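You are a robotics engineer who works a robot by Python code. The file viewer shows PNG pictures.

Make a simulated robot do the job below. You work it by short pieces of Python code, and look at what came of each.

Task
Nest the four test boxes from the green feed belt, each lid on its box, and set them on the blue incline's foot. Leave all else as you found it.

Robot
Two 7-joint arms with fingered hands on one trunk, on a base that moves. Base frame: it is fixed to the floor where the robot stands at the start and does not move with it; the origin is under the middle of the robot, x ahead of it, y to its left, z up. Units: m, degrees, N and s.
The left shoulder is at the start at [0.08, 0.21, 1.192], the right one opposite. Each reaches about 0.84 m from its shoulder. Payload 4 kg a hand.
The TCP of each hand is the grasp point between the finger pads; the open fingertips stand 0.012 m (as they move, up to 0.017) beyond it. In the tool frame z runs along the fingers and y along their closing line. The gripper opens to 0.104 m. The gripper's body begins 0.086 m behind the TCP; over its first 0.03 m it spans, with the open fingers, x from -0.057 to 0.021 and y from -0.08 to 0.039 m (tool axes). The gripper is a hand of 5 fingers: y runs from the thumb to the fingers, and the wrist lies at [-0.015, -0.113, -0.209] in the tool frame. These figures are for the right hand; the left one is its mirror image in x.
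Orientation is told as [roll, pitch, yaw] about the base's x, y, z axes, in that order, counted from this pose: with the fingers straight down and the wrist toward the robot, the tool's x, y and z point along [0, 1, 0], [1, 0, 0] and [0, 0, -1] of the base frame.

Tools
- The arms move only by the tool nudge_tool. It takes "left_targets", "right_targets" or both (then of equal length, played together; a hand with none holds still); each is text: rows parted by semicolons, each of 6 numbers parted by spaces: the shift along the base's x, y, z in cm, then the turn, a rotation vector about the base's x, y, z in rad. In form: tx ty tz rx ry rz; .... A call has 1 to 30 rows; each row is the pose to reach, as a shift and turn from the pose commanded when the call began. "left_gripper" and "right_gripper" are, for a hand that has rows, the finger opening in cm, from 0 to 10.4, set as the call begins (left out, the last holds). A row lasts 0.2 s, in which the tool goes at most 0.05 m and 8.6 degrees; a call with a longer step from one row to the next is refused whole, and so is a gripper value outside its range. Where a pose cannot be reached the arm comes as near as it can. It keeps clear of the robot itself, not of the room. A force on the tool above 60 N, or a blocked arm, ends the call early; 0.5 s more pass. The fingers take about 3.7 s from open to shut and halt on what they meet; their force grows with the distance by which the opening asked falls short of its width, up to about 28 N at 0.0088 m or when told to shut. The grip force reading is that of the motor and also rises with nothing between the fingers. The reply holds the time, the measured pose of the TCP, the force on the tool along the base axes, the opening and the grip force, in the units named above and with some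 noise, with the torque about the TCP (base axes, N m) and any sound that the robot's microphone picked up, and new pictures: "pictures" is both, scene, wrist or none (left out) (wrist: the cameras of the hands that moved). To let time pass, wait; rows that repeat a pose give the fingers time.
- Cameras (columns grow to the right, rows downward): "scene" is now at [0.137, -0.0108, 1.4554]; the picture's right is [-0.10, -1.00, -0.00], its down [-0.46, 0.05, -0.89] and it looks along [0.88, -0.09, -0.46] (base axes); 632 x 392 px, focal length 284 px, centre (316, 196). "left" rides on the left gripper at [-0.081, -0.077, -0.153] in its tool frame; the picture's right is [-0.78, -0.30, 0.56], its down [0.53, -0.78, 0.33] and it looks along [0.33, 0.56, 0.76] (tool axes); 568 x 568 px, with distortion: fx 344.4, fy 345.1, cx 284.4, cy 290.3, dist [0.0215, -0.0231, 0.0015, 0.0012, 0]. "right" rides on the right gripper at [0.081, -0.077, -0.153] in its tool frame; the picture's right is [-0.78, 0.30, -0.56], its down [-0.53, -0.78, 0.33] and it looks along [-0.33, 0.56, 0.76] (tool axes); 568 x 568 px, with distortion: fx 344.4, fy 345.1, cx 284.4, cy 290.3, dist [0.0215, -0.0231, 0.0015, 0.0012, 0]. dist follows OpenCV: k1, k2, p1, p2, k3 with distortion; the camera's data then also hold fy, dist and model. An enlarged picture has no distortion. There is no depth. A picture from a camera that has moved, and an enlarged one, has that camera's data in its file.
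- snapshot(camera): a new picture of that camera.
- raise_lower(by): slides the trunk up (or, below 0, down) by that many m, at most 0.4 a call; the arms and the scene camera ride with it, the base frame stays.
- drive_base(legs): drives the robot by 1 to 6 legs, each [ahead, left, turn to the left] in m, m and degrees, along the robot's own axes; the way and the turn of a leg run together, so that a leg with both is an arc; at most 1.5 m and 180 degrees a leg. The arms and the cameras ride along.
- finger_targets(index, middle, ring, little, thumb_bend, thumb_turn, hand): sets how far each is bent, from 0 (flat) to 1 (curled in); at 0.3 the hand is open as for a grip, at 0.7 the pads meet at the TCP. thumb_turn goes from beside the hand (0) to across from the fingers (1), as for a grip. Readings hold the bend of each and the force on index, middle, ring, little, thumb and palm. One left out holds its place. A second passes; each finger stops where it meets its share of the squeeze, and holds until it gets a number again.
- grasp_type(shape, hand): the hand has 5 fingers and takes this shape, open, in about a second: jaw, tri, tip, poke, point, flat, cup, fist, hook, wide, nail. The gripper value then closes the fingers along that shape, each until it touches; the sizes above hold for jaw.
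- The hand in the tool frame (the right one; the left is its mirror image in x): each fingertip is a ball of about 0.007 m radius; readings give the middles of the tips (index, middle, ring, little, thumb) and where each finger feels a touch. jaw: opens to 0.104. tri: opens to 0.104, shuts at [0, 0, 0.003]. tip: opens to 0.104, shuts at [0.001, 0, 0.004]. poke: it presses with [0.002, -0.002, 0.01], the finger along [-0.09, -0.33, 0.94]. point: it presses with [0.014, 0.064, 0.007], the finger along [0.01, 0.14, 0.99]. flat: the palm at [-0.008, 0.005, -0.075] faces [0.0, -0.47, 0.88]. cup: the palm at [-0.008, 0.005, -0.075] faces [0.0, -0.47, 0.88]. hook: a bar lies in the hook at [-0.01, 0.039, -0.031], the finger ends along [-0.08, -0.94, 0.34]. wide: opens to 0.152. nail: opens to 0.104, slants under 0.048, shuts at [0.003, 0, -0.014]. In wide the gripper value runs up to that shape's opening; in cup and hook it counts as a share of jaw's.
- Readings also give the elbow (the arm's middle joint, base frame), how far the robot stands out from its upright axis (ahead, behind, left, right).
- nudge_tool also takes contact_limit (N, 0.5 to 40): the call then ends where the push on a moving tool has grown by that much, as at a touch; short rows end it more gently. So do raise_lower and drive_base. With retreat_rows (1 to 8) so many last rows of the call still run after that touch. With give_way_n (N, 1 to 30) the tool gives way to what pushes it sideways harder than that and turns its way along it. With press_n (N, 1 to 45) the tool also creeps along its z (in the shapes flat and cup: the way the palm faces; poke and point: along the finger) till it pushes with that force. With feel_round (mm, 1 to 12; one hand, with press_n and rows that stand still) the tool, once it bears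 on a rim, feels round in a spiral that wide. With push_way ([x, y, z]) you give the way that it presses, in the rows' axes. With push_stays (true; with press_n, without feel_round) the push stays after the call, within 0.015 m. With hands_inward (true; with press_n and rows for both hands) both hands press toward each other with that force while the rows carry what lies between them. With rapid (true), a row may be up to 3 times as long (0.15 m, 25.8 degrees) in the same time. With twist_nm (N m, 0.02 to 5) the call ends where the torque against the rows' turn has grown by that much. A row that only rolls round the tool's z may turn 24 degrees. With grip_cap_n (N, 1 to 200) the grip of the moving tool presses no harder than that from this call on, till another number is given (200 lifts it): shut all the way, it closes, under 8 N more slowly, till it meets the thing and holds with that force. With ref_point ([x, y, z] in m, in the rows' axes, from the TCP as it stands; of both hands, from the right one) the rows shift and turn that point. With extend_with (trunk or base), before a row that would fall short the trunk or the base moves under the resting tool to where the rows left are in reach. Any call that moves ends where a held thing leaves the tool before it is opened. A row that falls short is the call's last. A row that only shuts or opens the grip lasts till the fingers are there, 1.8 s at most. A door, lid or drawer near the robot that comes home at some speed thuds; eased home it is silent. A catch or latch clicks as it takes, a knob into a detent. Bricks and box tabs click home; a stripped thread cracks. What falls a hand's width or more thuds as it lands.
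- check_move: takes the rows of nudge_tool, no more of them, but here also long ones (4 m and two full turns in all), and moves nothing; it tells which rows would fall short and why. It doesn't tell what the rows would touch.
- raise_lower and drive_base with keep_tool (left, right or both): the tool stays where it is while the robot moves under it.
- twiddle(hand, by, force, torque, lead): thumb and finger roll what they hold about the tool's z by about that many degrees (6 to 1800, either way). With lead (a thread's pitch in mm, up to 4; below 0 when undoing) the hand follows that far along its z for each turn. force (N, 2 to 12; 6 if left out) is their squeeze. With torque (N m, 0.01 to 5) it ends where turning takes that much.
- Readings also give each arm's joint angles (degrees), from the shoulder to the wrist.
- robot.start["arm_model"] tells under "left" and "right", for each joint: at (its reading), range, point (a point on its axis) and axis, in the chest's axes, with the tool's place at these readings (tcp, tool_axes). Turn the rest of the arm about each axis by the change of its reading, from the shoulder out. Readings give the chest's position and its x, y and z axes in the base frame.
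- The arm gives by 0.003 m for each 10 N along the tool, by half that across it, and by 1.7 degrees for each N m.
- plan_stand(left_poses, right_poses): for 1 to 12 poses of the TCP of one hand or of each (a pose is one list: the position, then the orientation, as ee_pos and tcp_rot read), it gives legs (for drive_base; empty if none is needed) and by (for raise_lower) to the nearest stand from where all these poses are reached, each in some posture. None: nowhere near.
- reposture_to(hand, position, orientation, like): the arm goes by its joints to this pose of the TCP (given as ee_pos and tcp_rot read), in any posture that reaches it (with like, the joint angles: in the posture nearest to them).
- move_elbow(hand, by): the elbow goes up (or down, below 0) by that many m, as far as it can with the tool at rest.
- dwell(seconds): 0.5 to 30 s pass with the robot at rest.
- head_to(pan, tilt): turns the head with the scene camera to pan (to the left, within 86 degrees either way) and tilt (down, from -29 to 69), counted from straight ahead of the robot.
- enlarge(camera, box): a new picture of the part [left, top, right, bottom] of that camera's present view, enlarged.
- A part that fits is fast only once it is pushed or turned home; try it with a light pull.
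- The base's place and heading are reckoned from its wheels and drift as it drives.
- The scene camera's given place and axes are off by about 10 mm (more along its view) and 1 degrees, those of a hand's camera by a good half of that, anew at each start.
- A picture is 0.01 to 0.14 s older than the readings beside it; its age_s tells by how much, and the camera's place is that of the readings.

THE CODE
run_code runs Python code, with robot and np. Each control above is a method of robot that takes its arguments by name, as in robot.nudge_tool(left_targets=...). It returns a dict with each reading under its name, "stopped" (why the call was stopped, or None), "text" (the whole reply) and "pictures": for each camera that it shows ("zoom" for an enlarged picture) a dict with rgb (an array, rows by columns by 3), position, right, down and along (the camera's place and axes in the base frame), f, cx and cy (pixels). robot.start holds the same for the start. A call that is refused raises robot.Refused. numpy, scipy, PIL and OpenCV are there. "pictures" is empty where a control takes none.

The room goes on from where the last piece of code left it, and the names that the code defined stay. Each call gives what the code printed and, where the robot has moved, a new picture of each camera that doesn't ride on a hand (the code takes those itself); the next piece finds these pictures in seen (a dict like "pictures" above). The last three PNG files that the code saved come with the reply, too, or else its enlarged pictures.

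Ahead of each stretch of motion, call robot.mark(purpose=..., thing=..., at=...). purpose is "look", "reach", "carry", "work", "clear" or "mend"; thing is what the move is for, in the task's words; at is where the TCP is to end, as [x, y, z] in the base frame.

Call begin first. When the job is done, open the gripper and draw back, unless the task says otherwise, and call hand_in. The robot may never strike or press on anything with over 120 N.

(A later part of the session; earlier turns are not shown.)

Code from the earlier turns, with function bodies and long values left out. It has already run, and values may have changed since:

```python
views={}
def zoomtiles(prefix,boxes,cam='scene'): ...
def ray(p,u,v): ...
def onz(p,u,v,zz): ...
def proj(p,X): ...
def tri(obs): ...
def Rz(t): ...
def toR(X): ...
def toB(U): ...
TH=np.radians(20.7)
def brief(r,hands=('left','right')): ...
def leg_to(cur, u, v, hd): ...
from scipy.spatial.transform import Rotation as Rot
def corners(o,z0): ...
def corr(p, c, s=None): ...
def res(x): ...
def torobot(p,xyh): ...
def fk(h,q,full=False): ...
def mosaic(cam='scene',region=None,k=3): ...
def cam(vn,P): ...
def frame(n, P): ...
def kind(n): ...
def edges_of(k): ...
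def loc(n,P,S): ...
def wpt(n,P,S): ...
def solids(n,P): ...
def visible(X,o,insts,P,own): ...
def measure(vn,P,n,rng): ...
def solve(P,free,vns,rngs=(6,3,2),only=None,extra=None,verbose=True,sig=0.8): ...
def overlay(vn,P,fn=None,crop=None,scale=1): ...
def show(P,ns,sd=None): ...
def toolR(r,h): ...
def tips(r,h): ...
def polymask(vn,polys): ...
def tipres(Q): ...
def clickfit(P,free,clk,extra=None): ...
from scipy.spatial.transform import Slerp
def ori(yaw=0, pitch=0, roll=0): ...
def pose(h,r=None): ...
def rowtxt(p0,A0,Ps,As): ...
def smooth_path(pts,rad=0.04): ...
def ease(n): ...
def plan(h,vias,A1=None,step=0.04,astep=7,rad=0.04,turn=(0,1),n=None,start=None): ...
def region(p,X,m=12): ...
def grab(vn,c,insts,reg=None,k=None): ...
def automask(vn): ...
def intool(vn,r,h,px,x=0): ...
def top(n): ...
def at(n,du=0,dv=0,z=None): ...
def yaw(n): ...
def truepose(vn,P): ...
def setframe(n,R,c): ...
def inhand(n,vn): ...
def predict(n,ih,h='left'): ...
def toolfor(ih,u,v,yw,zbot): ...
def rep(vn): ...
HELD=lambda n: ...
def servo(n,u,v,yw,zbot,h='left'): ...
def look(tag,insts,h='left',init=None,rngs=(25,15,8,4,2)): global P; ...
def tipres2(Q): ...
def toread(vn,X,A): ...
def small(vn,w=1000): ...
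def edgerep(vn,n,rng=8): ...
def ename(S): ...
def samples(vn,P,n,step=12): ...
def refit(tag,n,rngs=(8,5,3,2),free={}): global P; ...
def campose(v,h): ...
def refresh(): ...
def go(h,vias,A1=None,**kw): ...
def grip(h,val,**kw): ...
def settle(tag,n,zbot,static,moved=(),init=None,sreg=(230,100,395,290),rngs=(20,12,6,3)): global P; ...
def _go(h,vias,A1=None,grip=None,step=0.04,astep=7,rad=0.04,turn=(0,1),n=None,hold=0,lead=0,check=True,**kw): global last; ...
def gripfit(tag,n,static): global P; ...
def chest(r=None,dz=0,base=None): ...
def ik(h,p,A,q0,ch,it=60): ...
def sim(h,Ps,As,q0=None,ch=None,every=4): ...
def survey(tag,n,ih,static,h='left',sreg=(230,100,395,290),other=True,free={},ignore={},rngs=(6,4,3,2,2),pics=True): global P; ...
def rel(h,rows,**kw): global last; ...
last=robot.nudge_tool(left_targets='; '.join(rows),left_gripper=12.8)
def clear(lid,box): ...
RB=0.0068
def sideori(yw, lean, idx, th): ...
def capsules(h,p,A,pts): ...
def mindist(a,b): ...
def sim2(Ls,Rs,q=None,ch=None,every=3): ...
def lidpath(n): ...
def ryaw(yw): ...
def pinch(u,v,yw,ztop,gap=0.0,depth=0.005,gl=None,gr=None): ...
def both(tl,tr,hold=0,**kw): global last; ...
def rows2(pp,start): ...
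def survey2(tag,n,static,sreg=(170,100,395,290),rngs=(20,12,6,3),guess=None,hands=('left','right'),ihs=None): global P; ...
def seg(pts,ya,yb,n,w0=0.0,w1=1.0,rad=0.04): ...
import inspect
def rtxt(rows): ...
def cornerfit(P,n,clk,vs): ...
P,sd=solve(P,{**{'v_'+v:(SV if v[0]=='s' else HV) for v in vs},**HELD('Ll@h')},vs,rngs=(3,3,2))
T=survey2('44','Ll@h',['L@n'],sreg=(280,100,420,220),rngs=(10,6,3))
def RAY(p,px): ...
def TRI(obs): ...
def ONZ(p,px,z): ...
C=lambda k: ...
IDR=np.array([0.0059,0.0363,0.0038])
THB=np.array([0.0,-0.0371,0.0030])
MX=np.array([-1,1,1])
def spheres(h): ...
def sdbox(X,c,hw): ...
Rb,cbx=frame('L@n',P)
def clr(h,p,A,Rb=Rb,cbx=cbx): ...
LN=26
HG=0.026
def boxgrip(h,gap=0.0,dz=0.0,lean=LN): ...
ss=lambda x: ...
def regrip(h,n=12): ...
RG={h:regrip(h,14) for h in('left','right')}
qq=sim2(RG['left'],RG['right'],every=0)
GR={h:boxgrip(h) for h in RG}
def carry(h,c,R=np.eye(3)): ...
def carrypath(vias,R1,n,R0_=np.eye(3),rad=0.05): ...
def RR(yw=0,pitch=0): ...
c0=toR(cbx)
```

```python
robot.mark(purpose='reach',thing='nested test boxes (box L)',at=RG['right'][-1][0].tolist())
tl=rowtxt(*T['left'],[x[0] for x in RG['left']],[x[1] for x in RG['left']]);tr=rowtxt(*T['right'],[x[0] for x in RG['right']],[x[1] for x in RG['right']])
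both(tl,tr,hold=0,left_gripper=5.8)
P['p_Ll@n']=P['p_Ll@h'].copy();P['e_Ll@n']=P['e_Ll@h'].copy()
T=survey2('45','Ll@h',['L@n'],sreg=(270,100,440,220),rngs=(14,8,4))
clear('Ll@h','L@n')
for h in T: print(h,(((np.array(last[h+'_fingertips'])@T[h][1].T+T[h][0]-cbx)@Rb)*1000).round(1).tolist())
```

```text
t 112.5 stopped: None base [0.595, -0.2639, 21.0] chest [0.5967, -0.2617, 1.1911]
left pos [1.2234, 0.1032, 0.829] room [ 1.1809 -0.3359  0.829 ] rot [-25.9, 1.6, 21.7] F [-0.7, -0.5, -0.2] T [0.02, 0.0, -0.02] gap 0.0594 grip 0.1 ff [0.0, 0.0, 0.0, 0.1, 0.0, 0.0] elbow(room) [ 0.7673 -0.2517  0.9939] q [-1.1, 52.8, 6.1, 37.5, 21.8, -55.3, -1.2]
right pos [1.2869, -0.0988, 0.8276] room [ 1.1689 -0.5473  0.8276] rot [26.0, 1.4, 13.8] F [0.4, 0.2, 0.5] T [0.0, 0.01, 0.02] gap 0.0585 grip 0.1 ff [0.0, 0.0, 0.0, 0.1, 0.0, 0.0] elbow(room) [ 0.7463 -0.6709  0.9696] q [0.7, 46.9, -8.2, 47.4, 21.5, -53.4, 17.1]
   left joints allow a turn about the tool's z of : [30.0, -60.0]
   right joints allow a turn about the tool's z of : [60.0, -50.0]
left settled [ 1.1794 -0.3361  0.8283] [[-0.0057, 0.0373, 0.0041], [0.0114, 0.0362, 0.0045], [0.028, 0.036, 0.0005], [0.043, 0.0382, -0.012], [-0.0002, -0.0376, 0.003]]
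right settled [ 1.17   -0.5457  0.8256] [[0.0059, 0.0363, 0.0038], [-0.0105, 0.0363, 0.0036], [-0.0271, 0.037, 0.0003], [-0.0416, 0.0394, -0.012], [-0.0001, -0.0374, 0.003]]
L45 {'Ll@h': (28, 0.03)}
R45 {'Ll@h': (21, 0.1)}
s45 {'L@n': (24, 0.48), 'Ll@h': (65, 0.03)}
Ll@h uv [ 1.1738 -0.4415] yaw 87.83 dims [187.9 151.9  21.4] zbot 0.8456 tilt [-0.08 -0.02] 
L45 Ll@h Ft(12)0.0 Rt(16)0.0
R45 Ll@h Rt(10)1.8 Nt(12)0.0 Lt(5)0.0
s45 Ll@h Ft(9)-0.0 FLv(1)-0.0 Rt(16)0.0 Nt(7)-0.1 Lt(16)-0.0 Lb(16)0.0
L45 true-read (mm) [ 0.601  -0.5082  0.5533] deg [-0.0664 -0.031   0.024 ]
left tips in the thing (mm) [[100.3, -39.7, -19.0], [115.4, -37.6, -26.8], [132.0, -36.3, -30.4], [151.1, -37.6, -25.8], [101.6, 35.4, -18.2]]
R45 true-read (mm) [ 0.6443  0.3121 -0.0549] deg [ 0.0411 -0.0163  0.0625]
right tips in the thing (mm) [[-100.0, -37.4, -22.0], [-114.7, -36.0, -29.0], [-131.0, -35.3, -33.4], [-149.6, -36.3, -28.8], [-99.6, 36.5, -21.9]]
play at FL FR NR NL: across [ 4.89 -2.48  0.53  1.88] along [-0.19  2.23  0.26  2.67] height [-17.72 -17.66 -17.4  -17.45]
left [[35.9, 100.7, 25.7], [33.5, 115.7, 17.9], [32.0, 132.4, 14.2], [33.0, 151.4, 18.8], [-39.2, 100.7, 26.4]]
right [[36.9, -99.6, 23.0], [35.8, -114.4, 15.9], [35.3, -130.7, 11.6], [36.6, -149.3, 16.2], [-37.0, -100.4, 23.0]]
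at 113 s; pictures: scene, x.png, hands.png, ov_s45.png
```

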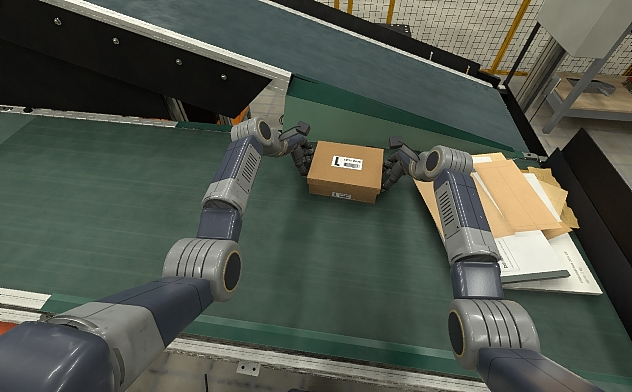

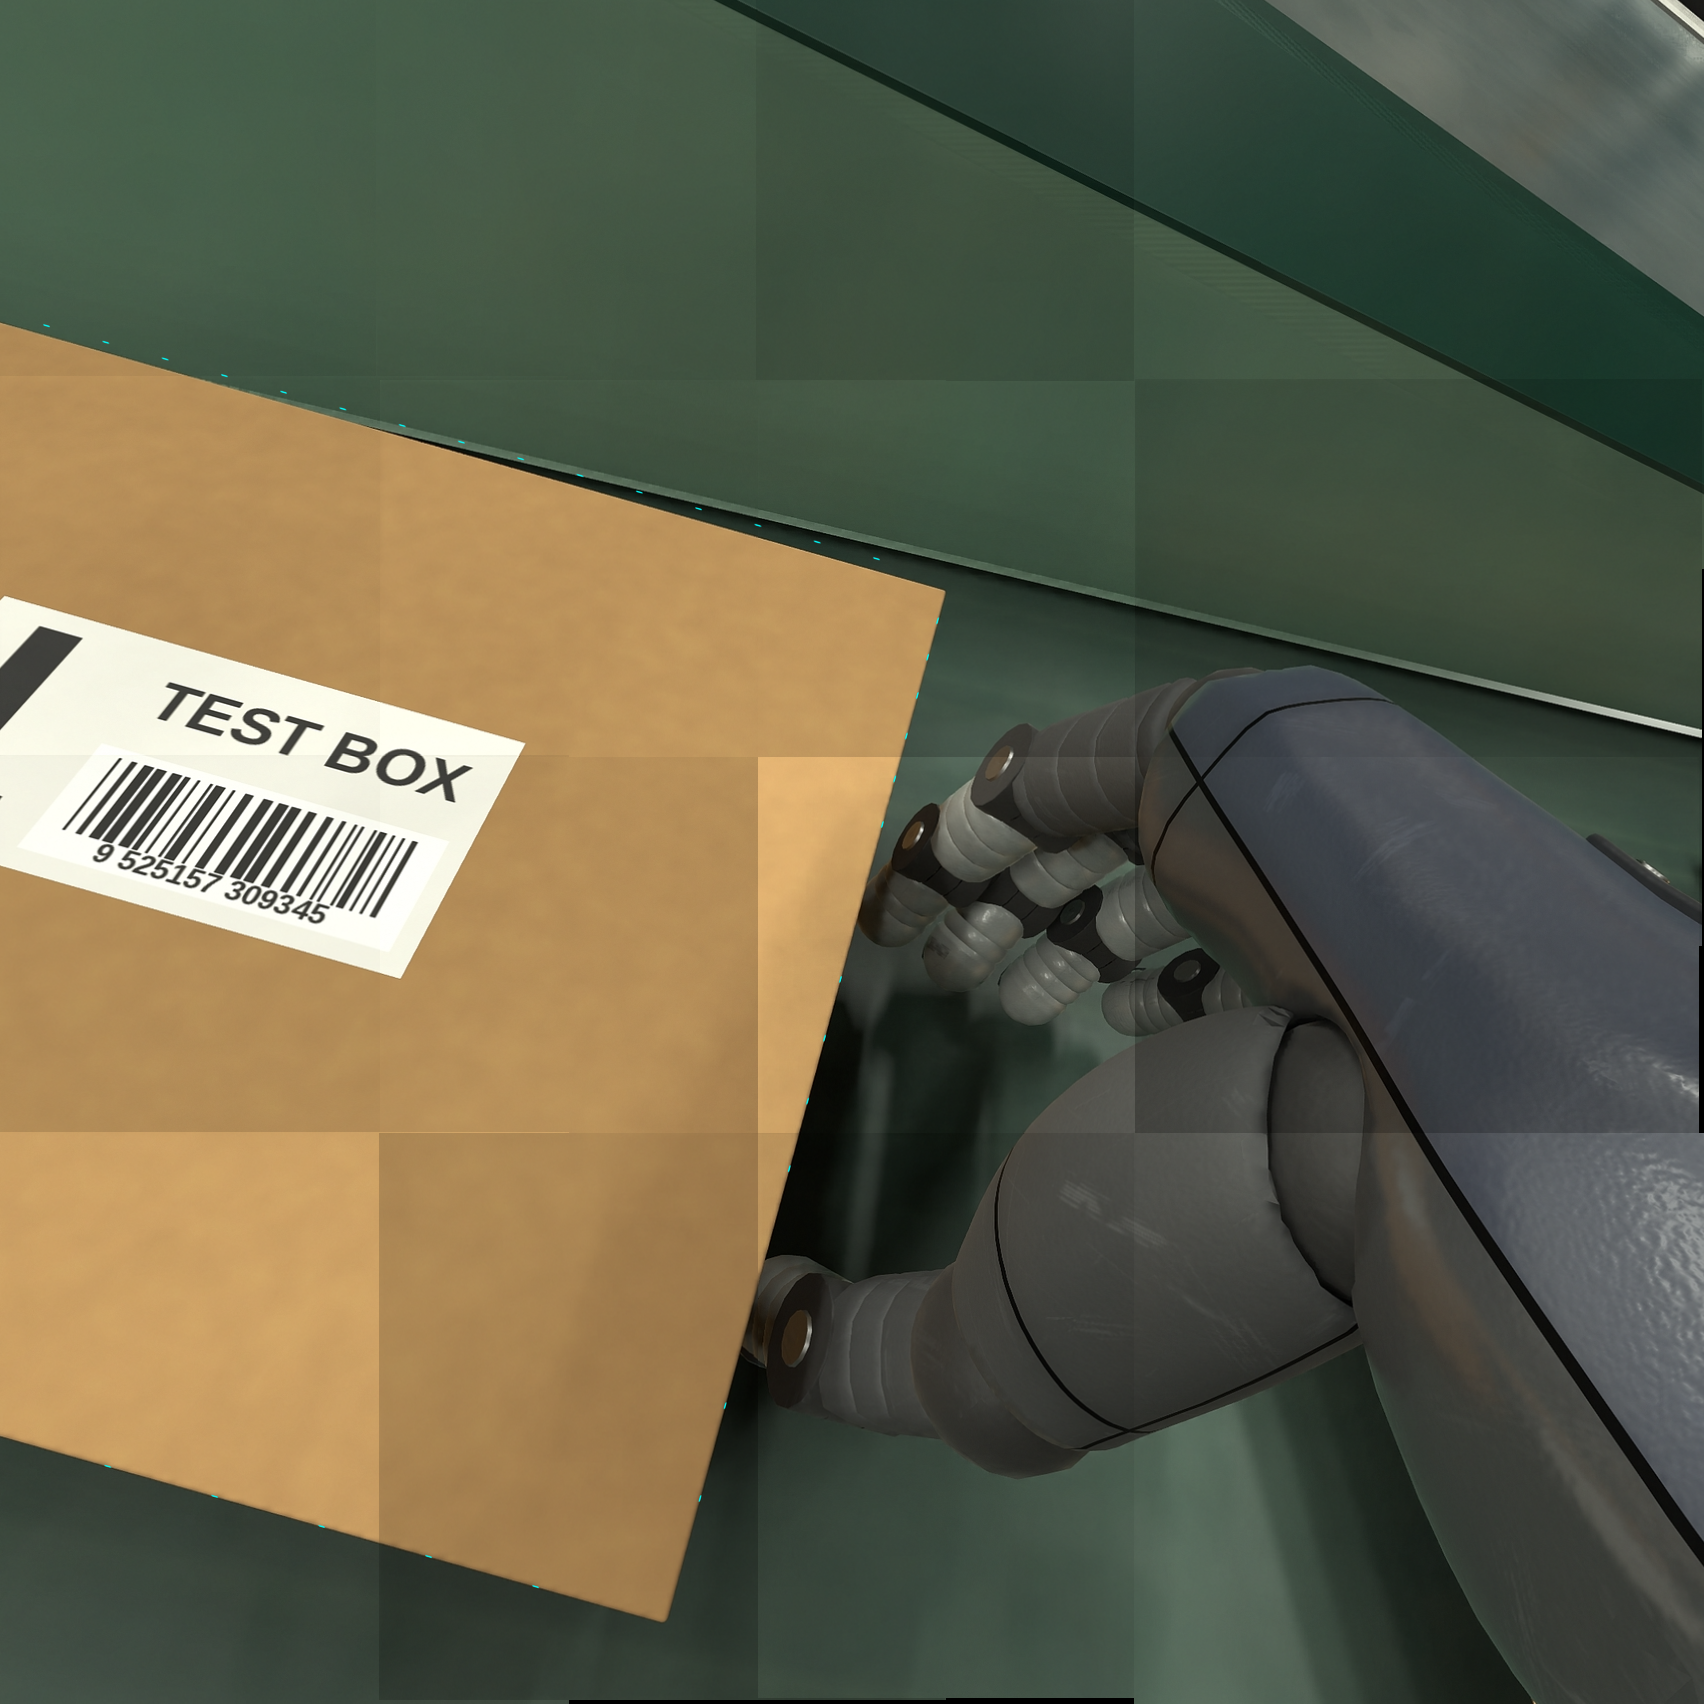

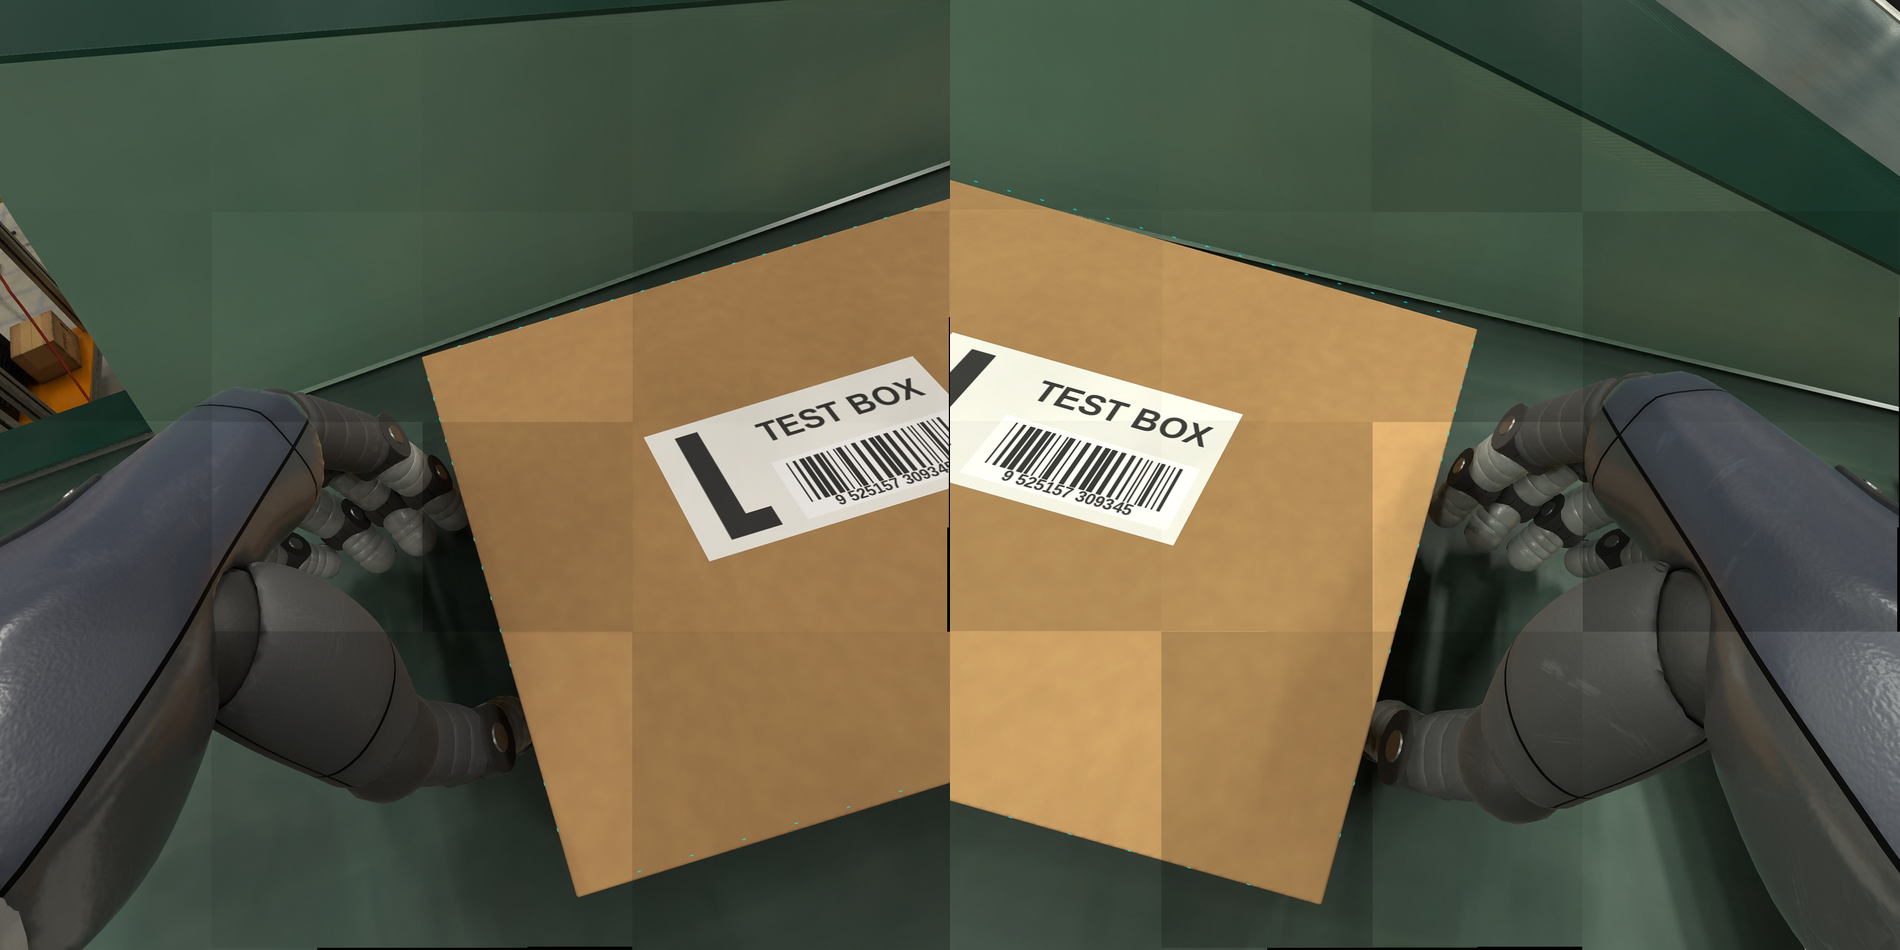

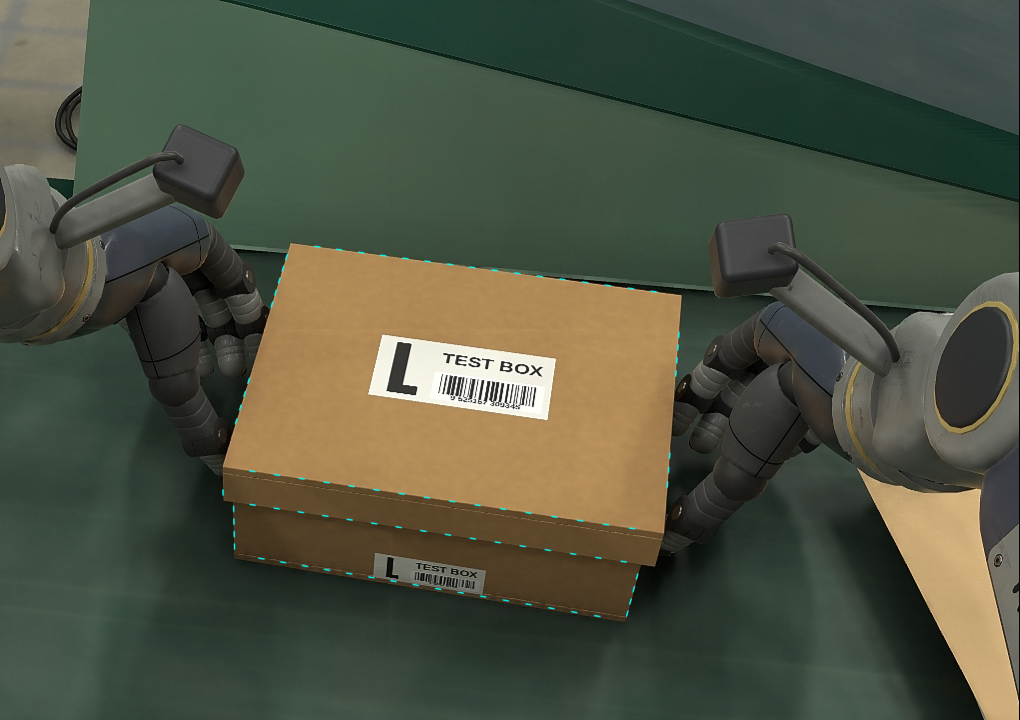

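```python
robot.mark(purpose='reach',thing='nested test boxes (box L)',at=boxgrip('right')[0].tolist())
def refp(): return ((np.array(last['left_ee_pos'])-np.array(last['right_ee_pos']))/2).tolist()
z4=rtxt([(0,0,0)]*4)
both(z4,z4,hands_inward=True,press_n=10,ref_point=refp())
print(last['text'][:600])
```

```text
t 113.8 stopped: None base [0.595, -0.2639, 21.0] chest [0.5966, -0.2616, 1.1911]
left pos [1.2264, 0.0967, 0.8282] room [ 1.1814 -0.343   0.8282] rot [-26.0, 1.4, 21.9] F [-2.0, 8.3, -0.3] T [0.08, -0.02, 0.24] gap 0.0572 grip 0.0 ff [6.9, 0.0, 0.0, 0.0, 1.6, 0.1] elbow(room) [ 0.7669 -0.2533  0.9952] q [-1.8, 52.7, 6.0, 37.7, 21.4, -54.7, -0.3]
right pos [1.2869, -0.0903, 0.8267] room [ 1.1719 -0.5394  0.8267] rot [26.0, 1.7, 13.2] F [2.5, -8.1, 1.2] T [-0.03, -0.03, -0.04] gap 0.0579 grip 0.0 ff [4.9, 0.0, 0.0, 0.1, 3.3, 0.1] elbow(room) [ 0.7493 -0.6666  0.971 ] q [-0.2, 47.2, -8.3, 47.1, 20.4, -53.0, 18.9]
   left_mean force : [-1.86, 5.12, 0.43]
   left_touch : [[-0.0078, 0.0392, 0.0108], None, None, None, [-0.0027, -0.0409, 0.0099]]
   right_mean force : [1.26, -4.28, 0.1]
   right_touch : [[0.0084, 0.038, 0.0117], None, None, None, [0.0019, -0.0415, 0.0111]]
   left joints allow a turn about the tool's z of : [30.0, -60.0]
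   right joints allow a turn about the tool's z of : [60.0, -50.0]
left settled [ 1.1823 -0.3432  0.8295] [[-0.0044, 0.0358, 0.0047], [0.0114, 0.0362, 0.0045], [0.028, 0.036, 0.0005], [0.043, 0.0382, -0.012], [0.0012, -0.0376, 0.0014]]
right settled [ 1.171  -0.5384  0.8271] [[0.0051, 0.0357, 0.0037], [-0.0105, 0.0363, 0.0036], [-0.0271, 0.037, 0.0003], [-0.0416, 0.0394, -0.012], [-0.001, -0.0373, 0.0027]]
clock: 113.8
left_ee_pos: [1.2264, 0.0967, 0.8282]
left_tcp_rot: [-26.0, 1.4, 21.9]
left_ft_force: [-2.0, 8.3, -0.3]
left_mean force: [-1.86, 5.12, 0.43]
left_wrist_torque: [0.08, -0.02, 0.24]
left_finger_gap: 0.0572
left_finger_force: 0.0
left_shape: wide
left_bend: [0.48, 0.48, 0.48, 0.48, 0.49, 1.0]
left_finger forces: [6.9, 0.0, 0.0, 0.0, 1.6, 0.1]
left_fingertips: [[-0.0044, 0.0358, 0.0047], [0.0114, 0.0362, 0.0045], [0.028, 0.036, 0.0005], [0.043, 0.0382, -0.012], [0.0012, -0.0376, 0.0014]]
left_touch: [[-0.0078, 0.0392, 0.0108], -, -, -, [-0.0027, -0.0409, 0.0099]]
left_joint angles: [-
at 114 s; pictures: scene
```

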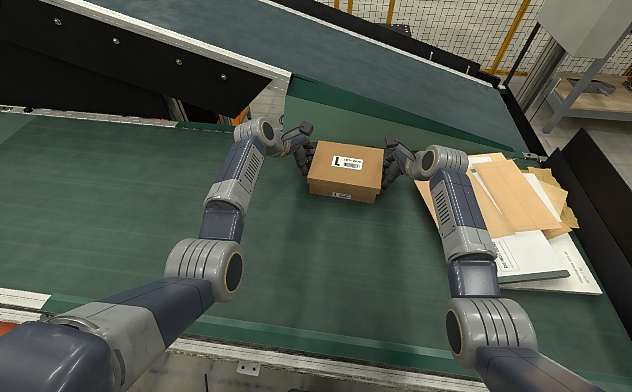

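```python
robot.mark(purpose='carry',thing="nested test boxes to the blue incline's foot",at=toB([1.70,-0.90,0.85]).tolist())
t_=rtxt([(0,0,0),(0,0,2),(0,0,8),(0,0,17),(0,0,25)])
both(t_,t_,hands_inward=True,press_n=12,ref_point=refp())
P['e_Ll@h'][0]+=0.025
T=survey2('46','Ll@h',[],sreg=(270,90,440,220),rngs=(14,8,4))
```

```text
t 115.3 stopped: None base [0.595, -0.2639, 21.0] chest [0.5972, -0.2615, 1.1911]
left pos [1.2268, 0.0975, 0.8526] room [ 1.1821 -0.3424  0.8526] rot [-25.8, 1.6, 22.1] F [-3.9, 13.3, -0.7] T [0.08, 0.1, 0.17] gap 0.0595 grip 0.0 ff [8.4, 0.1, 0.0, 0.1, 4.4, 0.0] elbow(room) [ 0.7667 -0.2525  0.9984] q [-2.0, 53.3, 5.7, 41.3, 20.0, -58.5, 2.3]
right pos [1.2868, -0.0916, 0.8502] room [ 1.1714 -0.5405  0.8502] rot [25.8, 1.6, 13.0] F [2.9, -12.6, -1.4] T [-0.1, -0.1, -0.03] gap 0.0588 grip 0.0 ff [7.2, 0.0, 0.0, 0.0, 5.6, 0.0] elbow(room) [ 0.7524 -0.6681  0.9757] q [-0.1, 48.0, -8.3, 50.4, 19.2, -57.0, 20.7]
   left_touch : [[-0.01, 0.0394, 0.012], None, None, None, [-0.0032, -0.0407, 0.0109]]
   right_touch : [[0.0096, 0.0381, 0.0121], None, None, None, [0.0024, -0.0408, 0.0109]]
   left joints allow a turn about the tool's z of : [40.0, -60.0]
   right joints allow a turn about the tool's z of : [60.0, -60.0]
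left settled [ 1.1804 -0.3425  0.8514] [[-0.0053, 0.0361, 0.0046], [0.0114, 0.0362, 0.0045], [0.028, 0.036, 0.0005], [0.043, 0.0382, -0.012], [0.001, -0.0374, 0.0029]]
right settled [ 1.1704 -0.5387  0.8505] [[0.006, 0.0359, 0.0039], [-0.0105, 0.0363, 0.0036], [-0.0271, 0.037, 0.0003], [-0.0416, 0.0394, -0.012], [-0.001, -0.0372, 0.0028]]
L46 {'Ll@h': (33, 0.06)}
R46 {'Ll@h': (31, 0.05)}
s46 {'Ll@h': (54, 0.03)}
Ll@h uv [ 1.173  -0.4418] yaw 87.14 dims [187.9 151.9  21.4] zbot 0.8684 tilt [ 0.13 -0.23] 
L46 Ll@h Ft(10)0.0 Rt(16)0.0 Lt(7)-0.0
R46 Ll@h Rt(16)-0.0 Nt(9)0.1 Lt(6)0.0
s46 Ll@h Ft(5)-0.1 FLv(1)0.1 Rt(15)0.0 Nt(2)-0.1 Lt(14)-0.0 Lb(16)0.0 NLv(1)0.1
L46 true-read (mm) [ 0.3285 -0.1184 -0.1645] deg [ 0.0178 -0.0096  0.0023]
left tips in the thing (mm) [[95.4, -39.1, -20.4], [110.4, -37.9, -27.6], [127.0, -36.3, -31.3], [146.1, -37.2, -26.6], [96.2, 34.7, -19.3]]
R46 true-read (mm) [ 0.5574 -0.4504  0.4934] deg [-0.0875 -0.0237  0.007 ]
right tips in the thing (mm) [[-93.3, -39.1, -19.3], [-108.3, -38.0, -26.1], [-124.6, -37.2, -30.3], [-143.2, -38.3, -25.6], [-94.0, 34.3, -19.0]]
at 115 s; pictures: scene, x.png, hands.png, ov_s46.png
```

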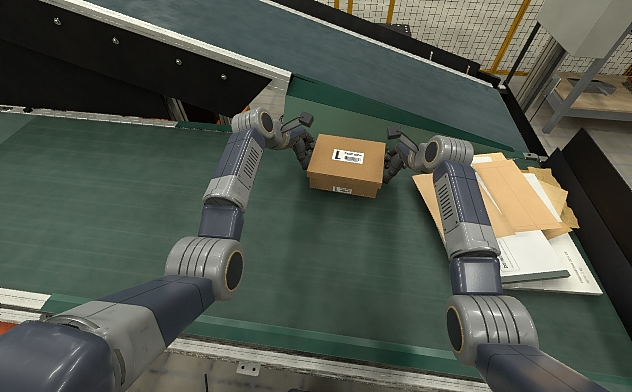

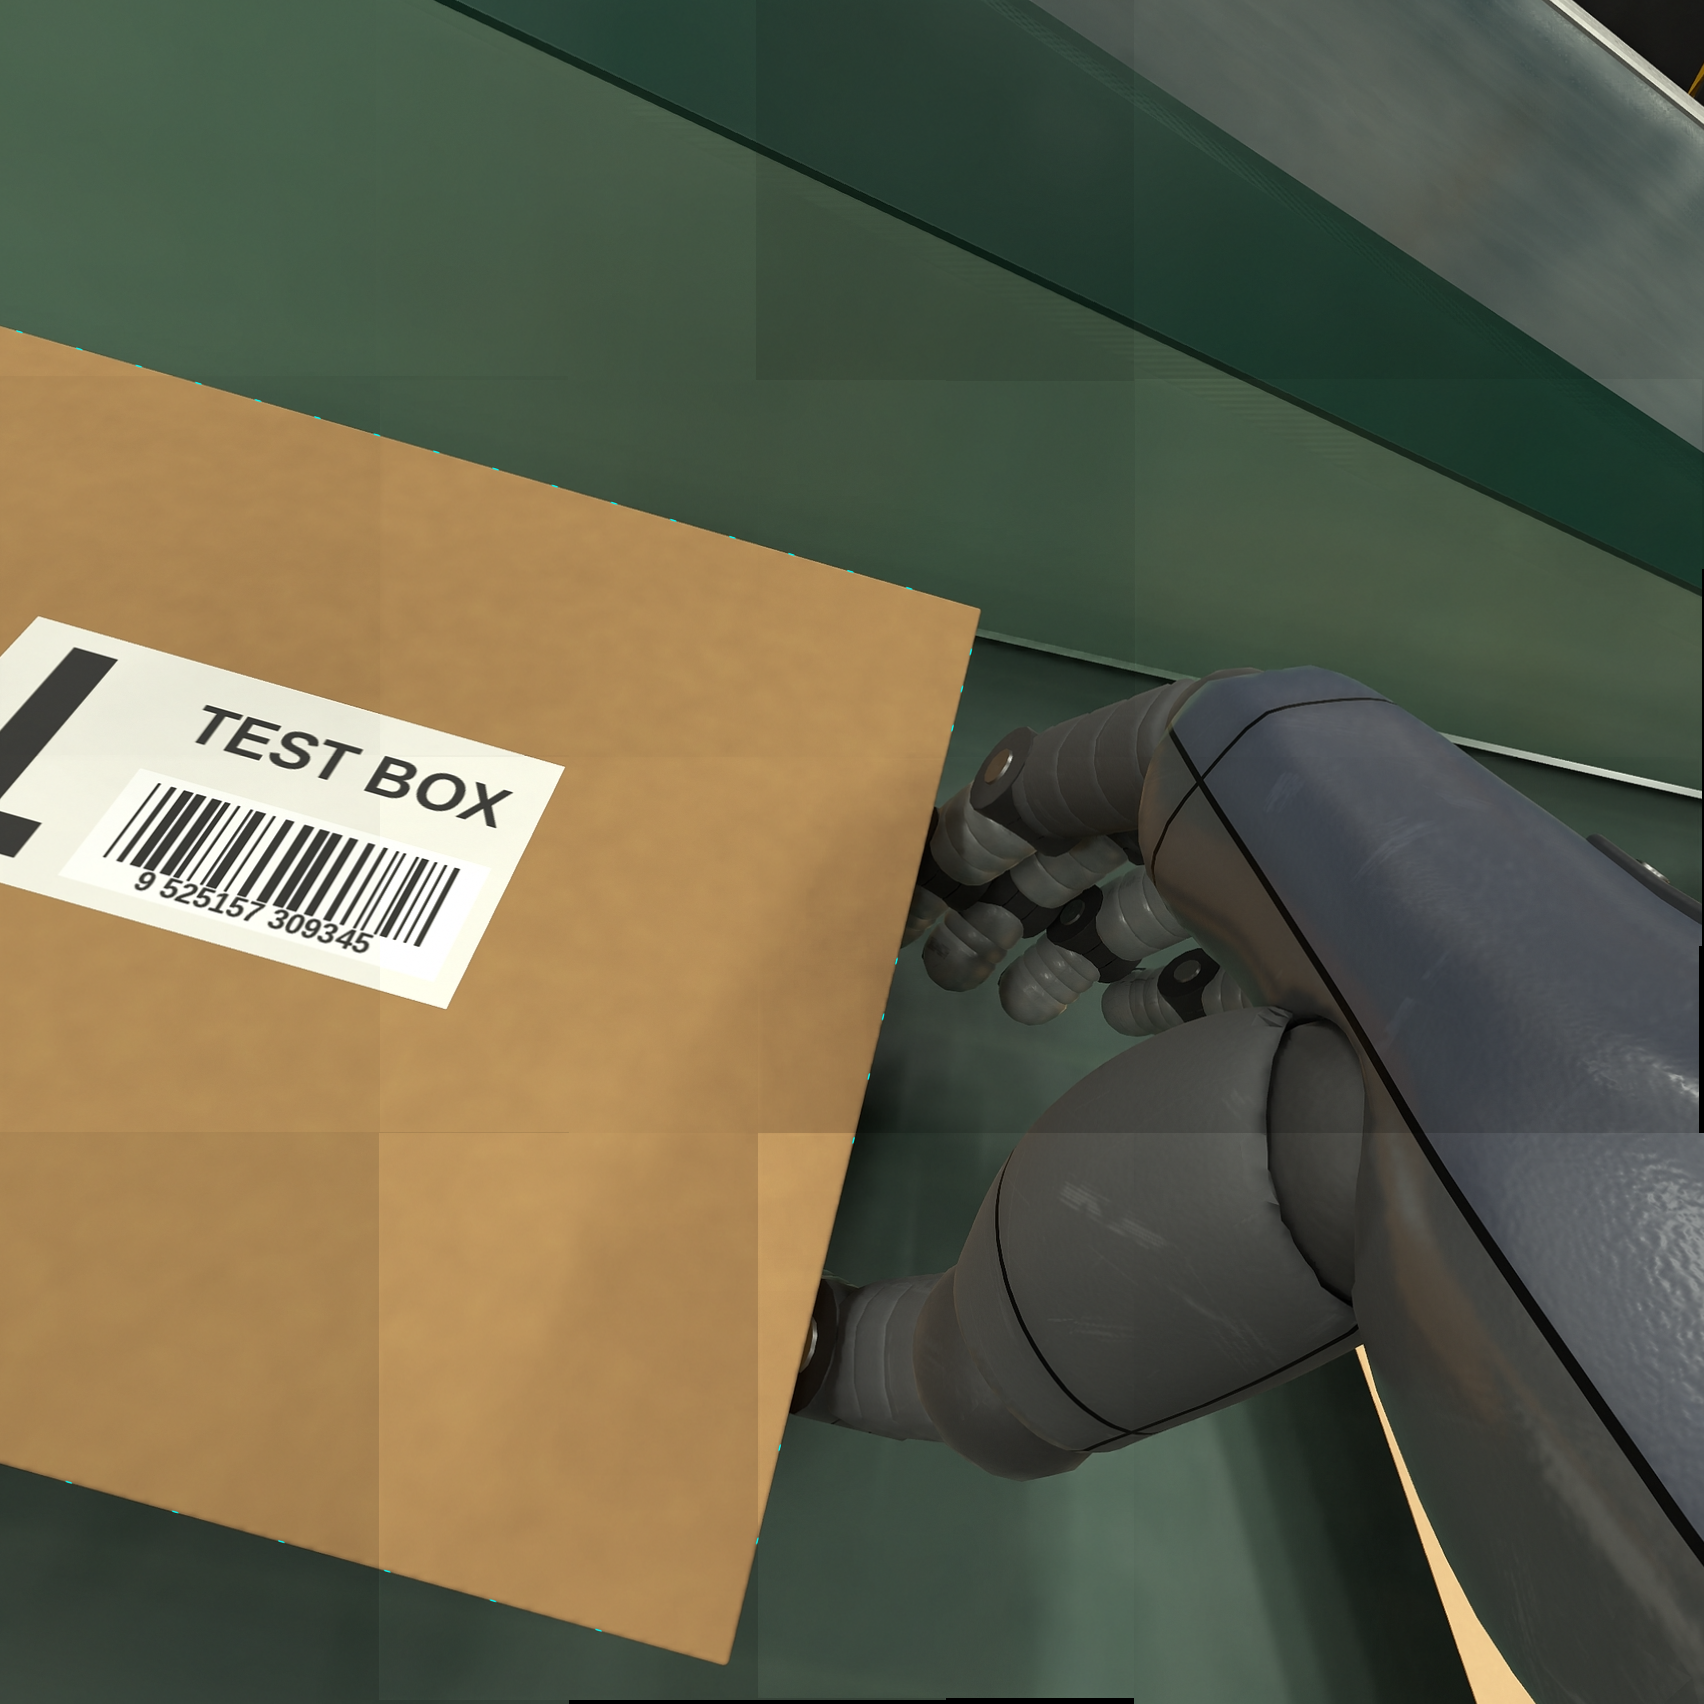

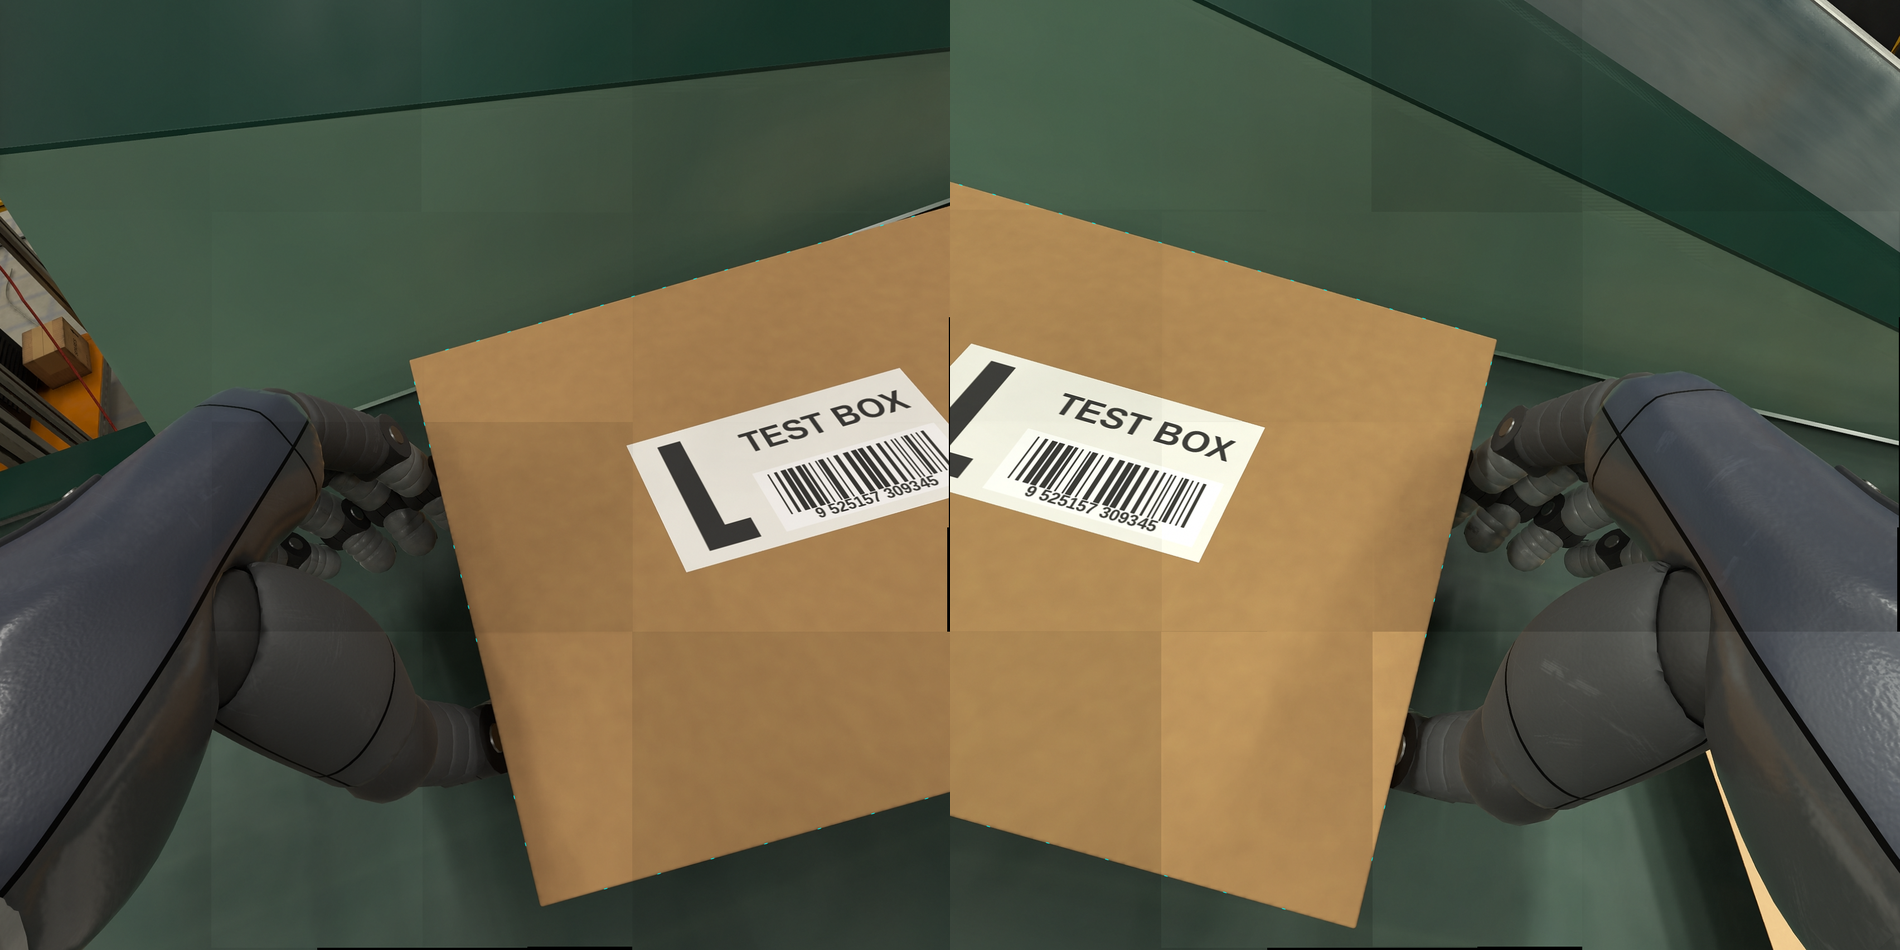

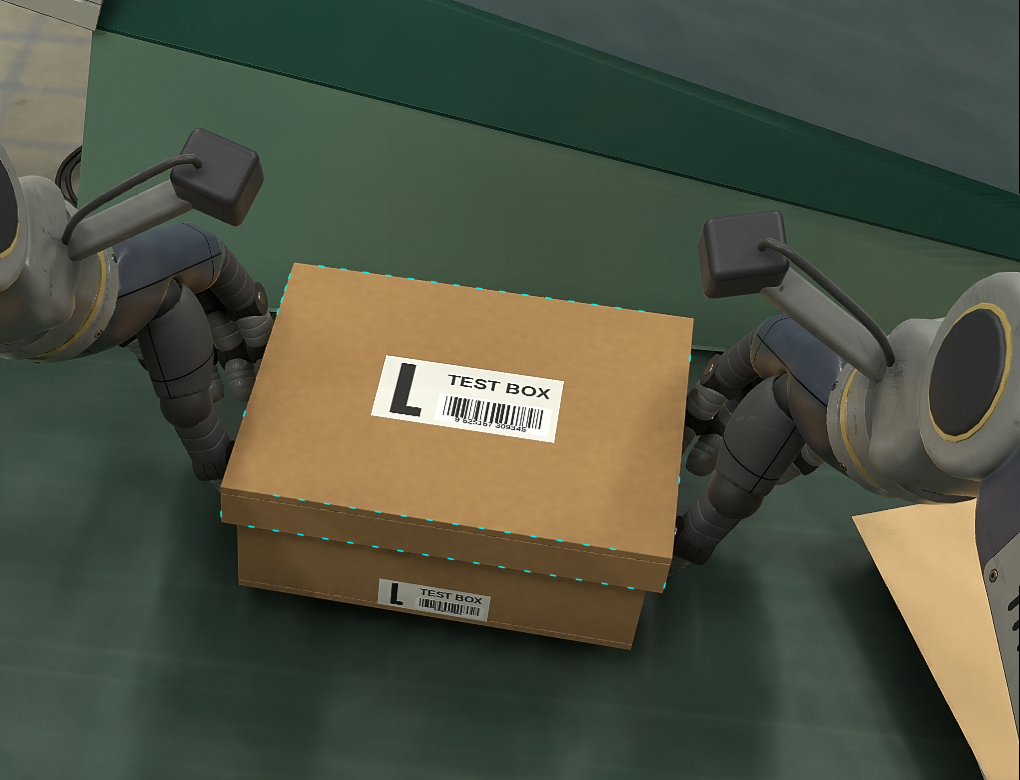

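```python
def inward(vias,rot=(0,0,0),n=12,rad=0.05,press=12,turn=(0,1),**kw):
    # vias: room shifts (m) of the held box's middle; rot: room rotation vector (deg)
    pts,s=smooth_path([np.zeros(3)]+[np.array(v,float) for v in vias],rad)
    rows=[[1000*np.interp(e*s[-1],s,pts[:,i]) for i in range(3)]+list(np.array(rot)*np.clip((e-turn[0])/(turn[1]-turn[0]),0,1)) for e in ease(n)]
    t_=rtxt(rows);both(t_,t_,hands_inward=True,press_n=press,ref_point=refp(),**kw)
inward([[-0.02,0,0.04],[0.914-1.173,-0.4536+0.4418,0.076]],(0,0,3.1),n=13)
print(last['stands out'])
```

```text
t 118.4 stopped: None base [0.595, -0.2639, 21.0] chest [0.5966, -0.2612, 1.1926]
left pos [0.984, -0.0079, 0.9288] room [ 0.9177 -0.3552  0.9288] rot [-25.7, 1.4, 25.4] F [-3.0, 10.9, -1.0] T [0.09, 0.02, 0.19] gap 0.0549 grip 1.0 ff [7.8, 0.1, 0.1, 0.1, 3.8, 0.0] elbow(room) [ 0.5936 -0.2521  0.8989] q [-7.5, 13.8, 4.1, 119.1, 14.5, -92.5, 22.6]
right pos [1.0524, -0.1919, 0.9277] room [ 0.9166 -0.5515  0.9277] rot [26.0, 1.4, 16.2] F [2.0, -11.5, -0.6] T [-0.07, -0.05, 0.11] gap 0.0574 grip 0.1 ff [4.6, 0.0, 0.0, 0.0, 6.8, 0.1] elbow(room) [ 0.5937 -0.6701  0.8948] q [4.1, 13.2, -8.7, 119.6, 16.0, -91.5, 25.5]
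   left_touch : [[-0.0065, 0.0388, 0.0108], None, None, None, [0.0008, -0.036, 0.0088]]
   right_touch : [[0.009, 0.0393, 0.0124], None, None, None, [0.0039, -0.0407, 0.0109]]
   left joints allow a turn about the tool's z of : [220.0, -40.0]
   right joints allow a turn about the tool's z of : [40.0, -220.0]
left settled [ 0.9187 -0.3546  0.9283] [[-0.003, 0.0355, 0.0042], [0.0112, 0.0343, 0.0046], [0.028, 0.036, 0.0005], [0.043, 0.0382, -0.012], [0.0049, -0.033, 0.0027]]
right settled [ 0.9169 -0.5496  0.9282] [[0.006, 0.0359, 0.0039], [-0.0105, 0.0363, 0.0036], [-0.0271, 0.037, 0.0003], [-0.0416, 0.0394, -0.012], [0.0002, -0.0368, 0.0031]]
[0.524, 0.27, 0.282, 0.279]
at 118 s; pictures: scene
```

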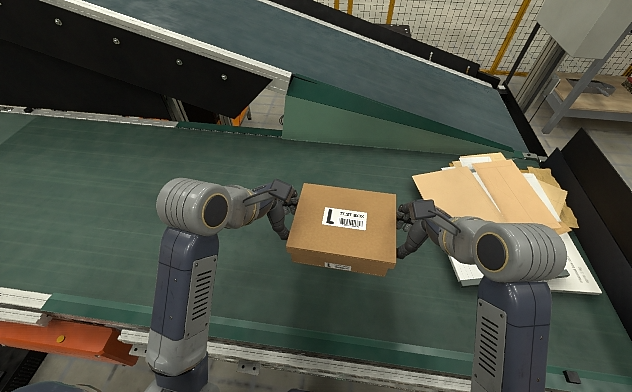

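```python
print(last['text'])
P['p_Ll@h']=np.array([0.914,-0.4526,np.radians(90.2)]);P['e_Ll@h'][0]+=0.077
T=survey2('47','Ll@h',[],sreg=(230,160,470,300),rngs=(20,12,8,4))
```

```text
clock: 118.4
left_ee_pos: [0.984, -0.0079, 0.9288]
left_tcp_rot: [-25.7, 1.4, 25.4]
left_ft_force: [-3.0, 10.9, -1.0]
left_wrist_torque: [0.09, 0.02, 0.19]
left_finger_gap: 0.0549
left_finger_force: 1.0
left_shape: wide
left_bend: [0.47, 0.48, 0.48, 0.48, 0.5, 1.0]
left_finger forces: [7.8, 0.1, 0.1, 0.1, 3.8, 0.0]
left_fingertips: [[-0.003, 0.0355, 0.0042], [0.0112, 0.0343, 0.0046], [0.028, 0.036, 0.0005], [0.043, 0.0382, -0.012], [0.0049, -0.033, 0.0027]]
left_touch: [[-0.0065, 0.0388, 0.0108], -, -, -, [0.0008, -0.036, 0.0088]]
left_joint angles: [-7.5, 13.8, 4.1, 119.1, 14.5, -92.5, 22.6]
left_elbow: [0.6444, -0.026, 0.8989]
right_ee_pos: [1.0524, -0.1919, 0.9277]
right_tcp_rot: [26.0, 1.4, 16.2]
right_ft_force: [2.0, -11.5, -0.6]
right_wrist_torque: [-0.07, -0.05, 0.11]
right_finger_gap: 0.0574
right_finger_force: 0.1
right_shape: jaw
right_bend: [0.48, 0.48, 0.48, 0.47, 0.49, 0.99]
right_finger forces: [4.6, 0.0, 0.0, 0.0, 6.8, 0.1]
right_fingertips: [[0.006, 0.0359, 0.0039], [-0.0105, 0.0363, 0.0036], [-0.0271, 0.037, 0.0003], [-0.0416, 0.0394, -0.012], [0.0002, -0.0368, 0.0031]]
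right_touch: [[0.009, 0.0393, 0.0124], -, -, -, [0.0039, -0.0407, 0.0109]]
right_joint angles: [4.1, 13.2, -8.7, 119.6, 16.0, -91.5, 25.5]
right_elbow: [0.7922, -0.417, 0.8948]
left joints allow a turn about the tool's z of: [220.0, -40.0]
right joints allow a turn about the tool's z of: [40.0, -220.0]
trunk travel left (down, up): [-0.567, 0.273]
robot x, y, heading: [0.595, -0.2639, 21.0]
stands out: [0.524, 0.27, 0.282, 0.279]
chest position: [0.5966, -0.2612, 1.1926]
chest axes: [[0.9333, 0.3591, -0.0023], [-0.3591, 0.9333, 0.0], [0.0021, 0.0008, 1.0]]
head pan, tilt: [8.0, 50.0]
L47 {'Ll@h': (30, 0.12)}
R47 {'Ll@h': (31, 0.08)}
s47 {'Ll@h': (43, 0.05)}
Ll@h uv [ 0.9171 -0.4521] yaw 88.88 dims [187.9 151.9  21.4] zbot 0.9436 tilt [-1.23 -1.01] 
L47 Ll@h Ft(9)-0.2 Rt(13)-0.0 Lt(8)0.0
R47 Ll@h Rt(16)-0.0 Nt(9)-0.1 Lt(6)0.0
s47 Ll@h Ft(3)0.2 FLv(2)-1.4 Rt(16)0.0 Nt(3)1.3 Lt(16)0.1 NLv(3)-0.6
L47 true-read (mm) [-1.2883 -0.9957  0.1383] deg [ 0.0399 -0.0649  0.0577]
left tips in the thing (mm) [[96.0, -33.8, -17.2], [108.5, -31.0, -23.3], [125.6, -30.8, -26.6], [144.5, -31.3, -21.5], [96.7, 35.2, -16.2]]
R47 true-read (mm) [0.7528 0.1924 0.9177] deg [-0.113  -0.0545  0.0005]
right tips in the thing (mm) [[-91.9, -38.4, -18.9], [-106.7, -37.6, -26.2], [-123.0, -37.2, -30.8], [-141.6, -38.7, -26.5], [-93.3, 34.5, -17.6]]
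at 118 s; pictures: x.png, hands.png, ov_s47.png
```

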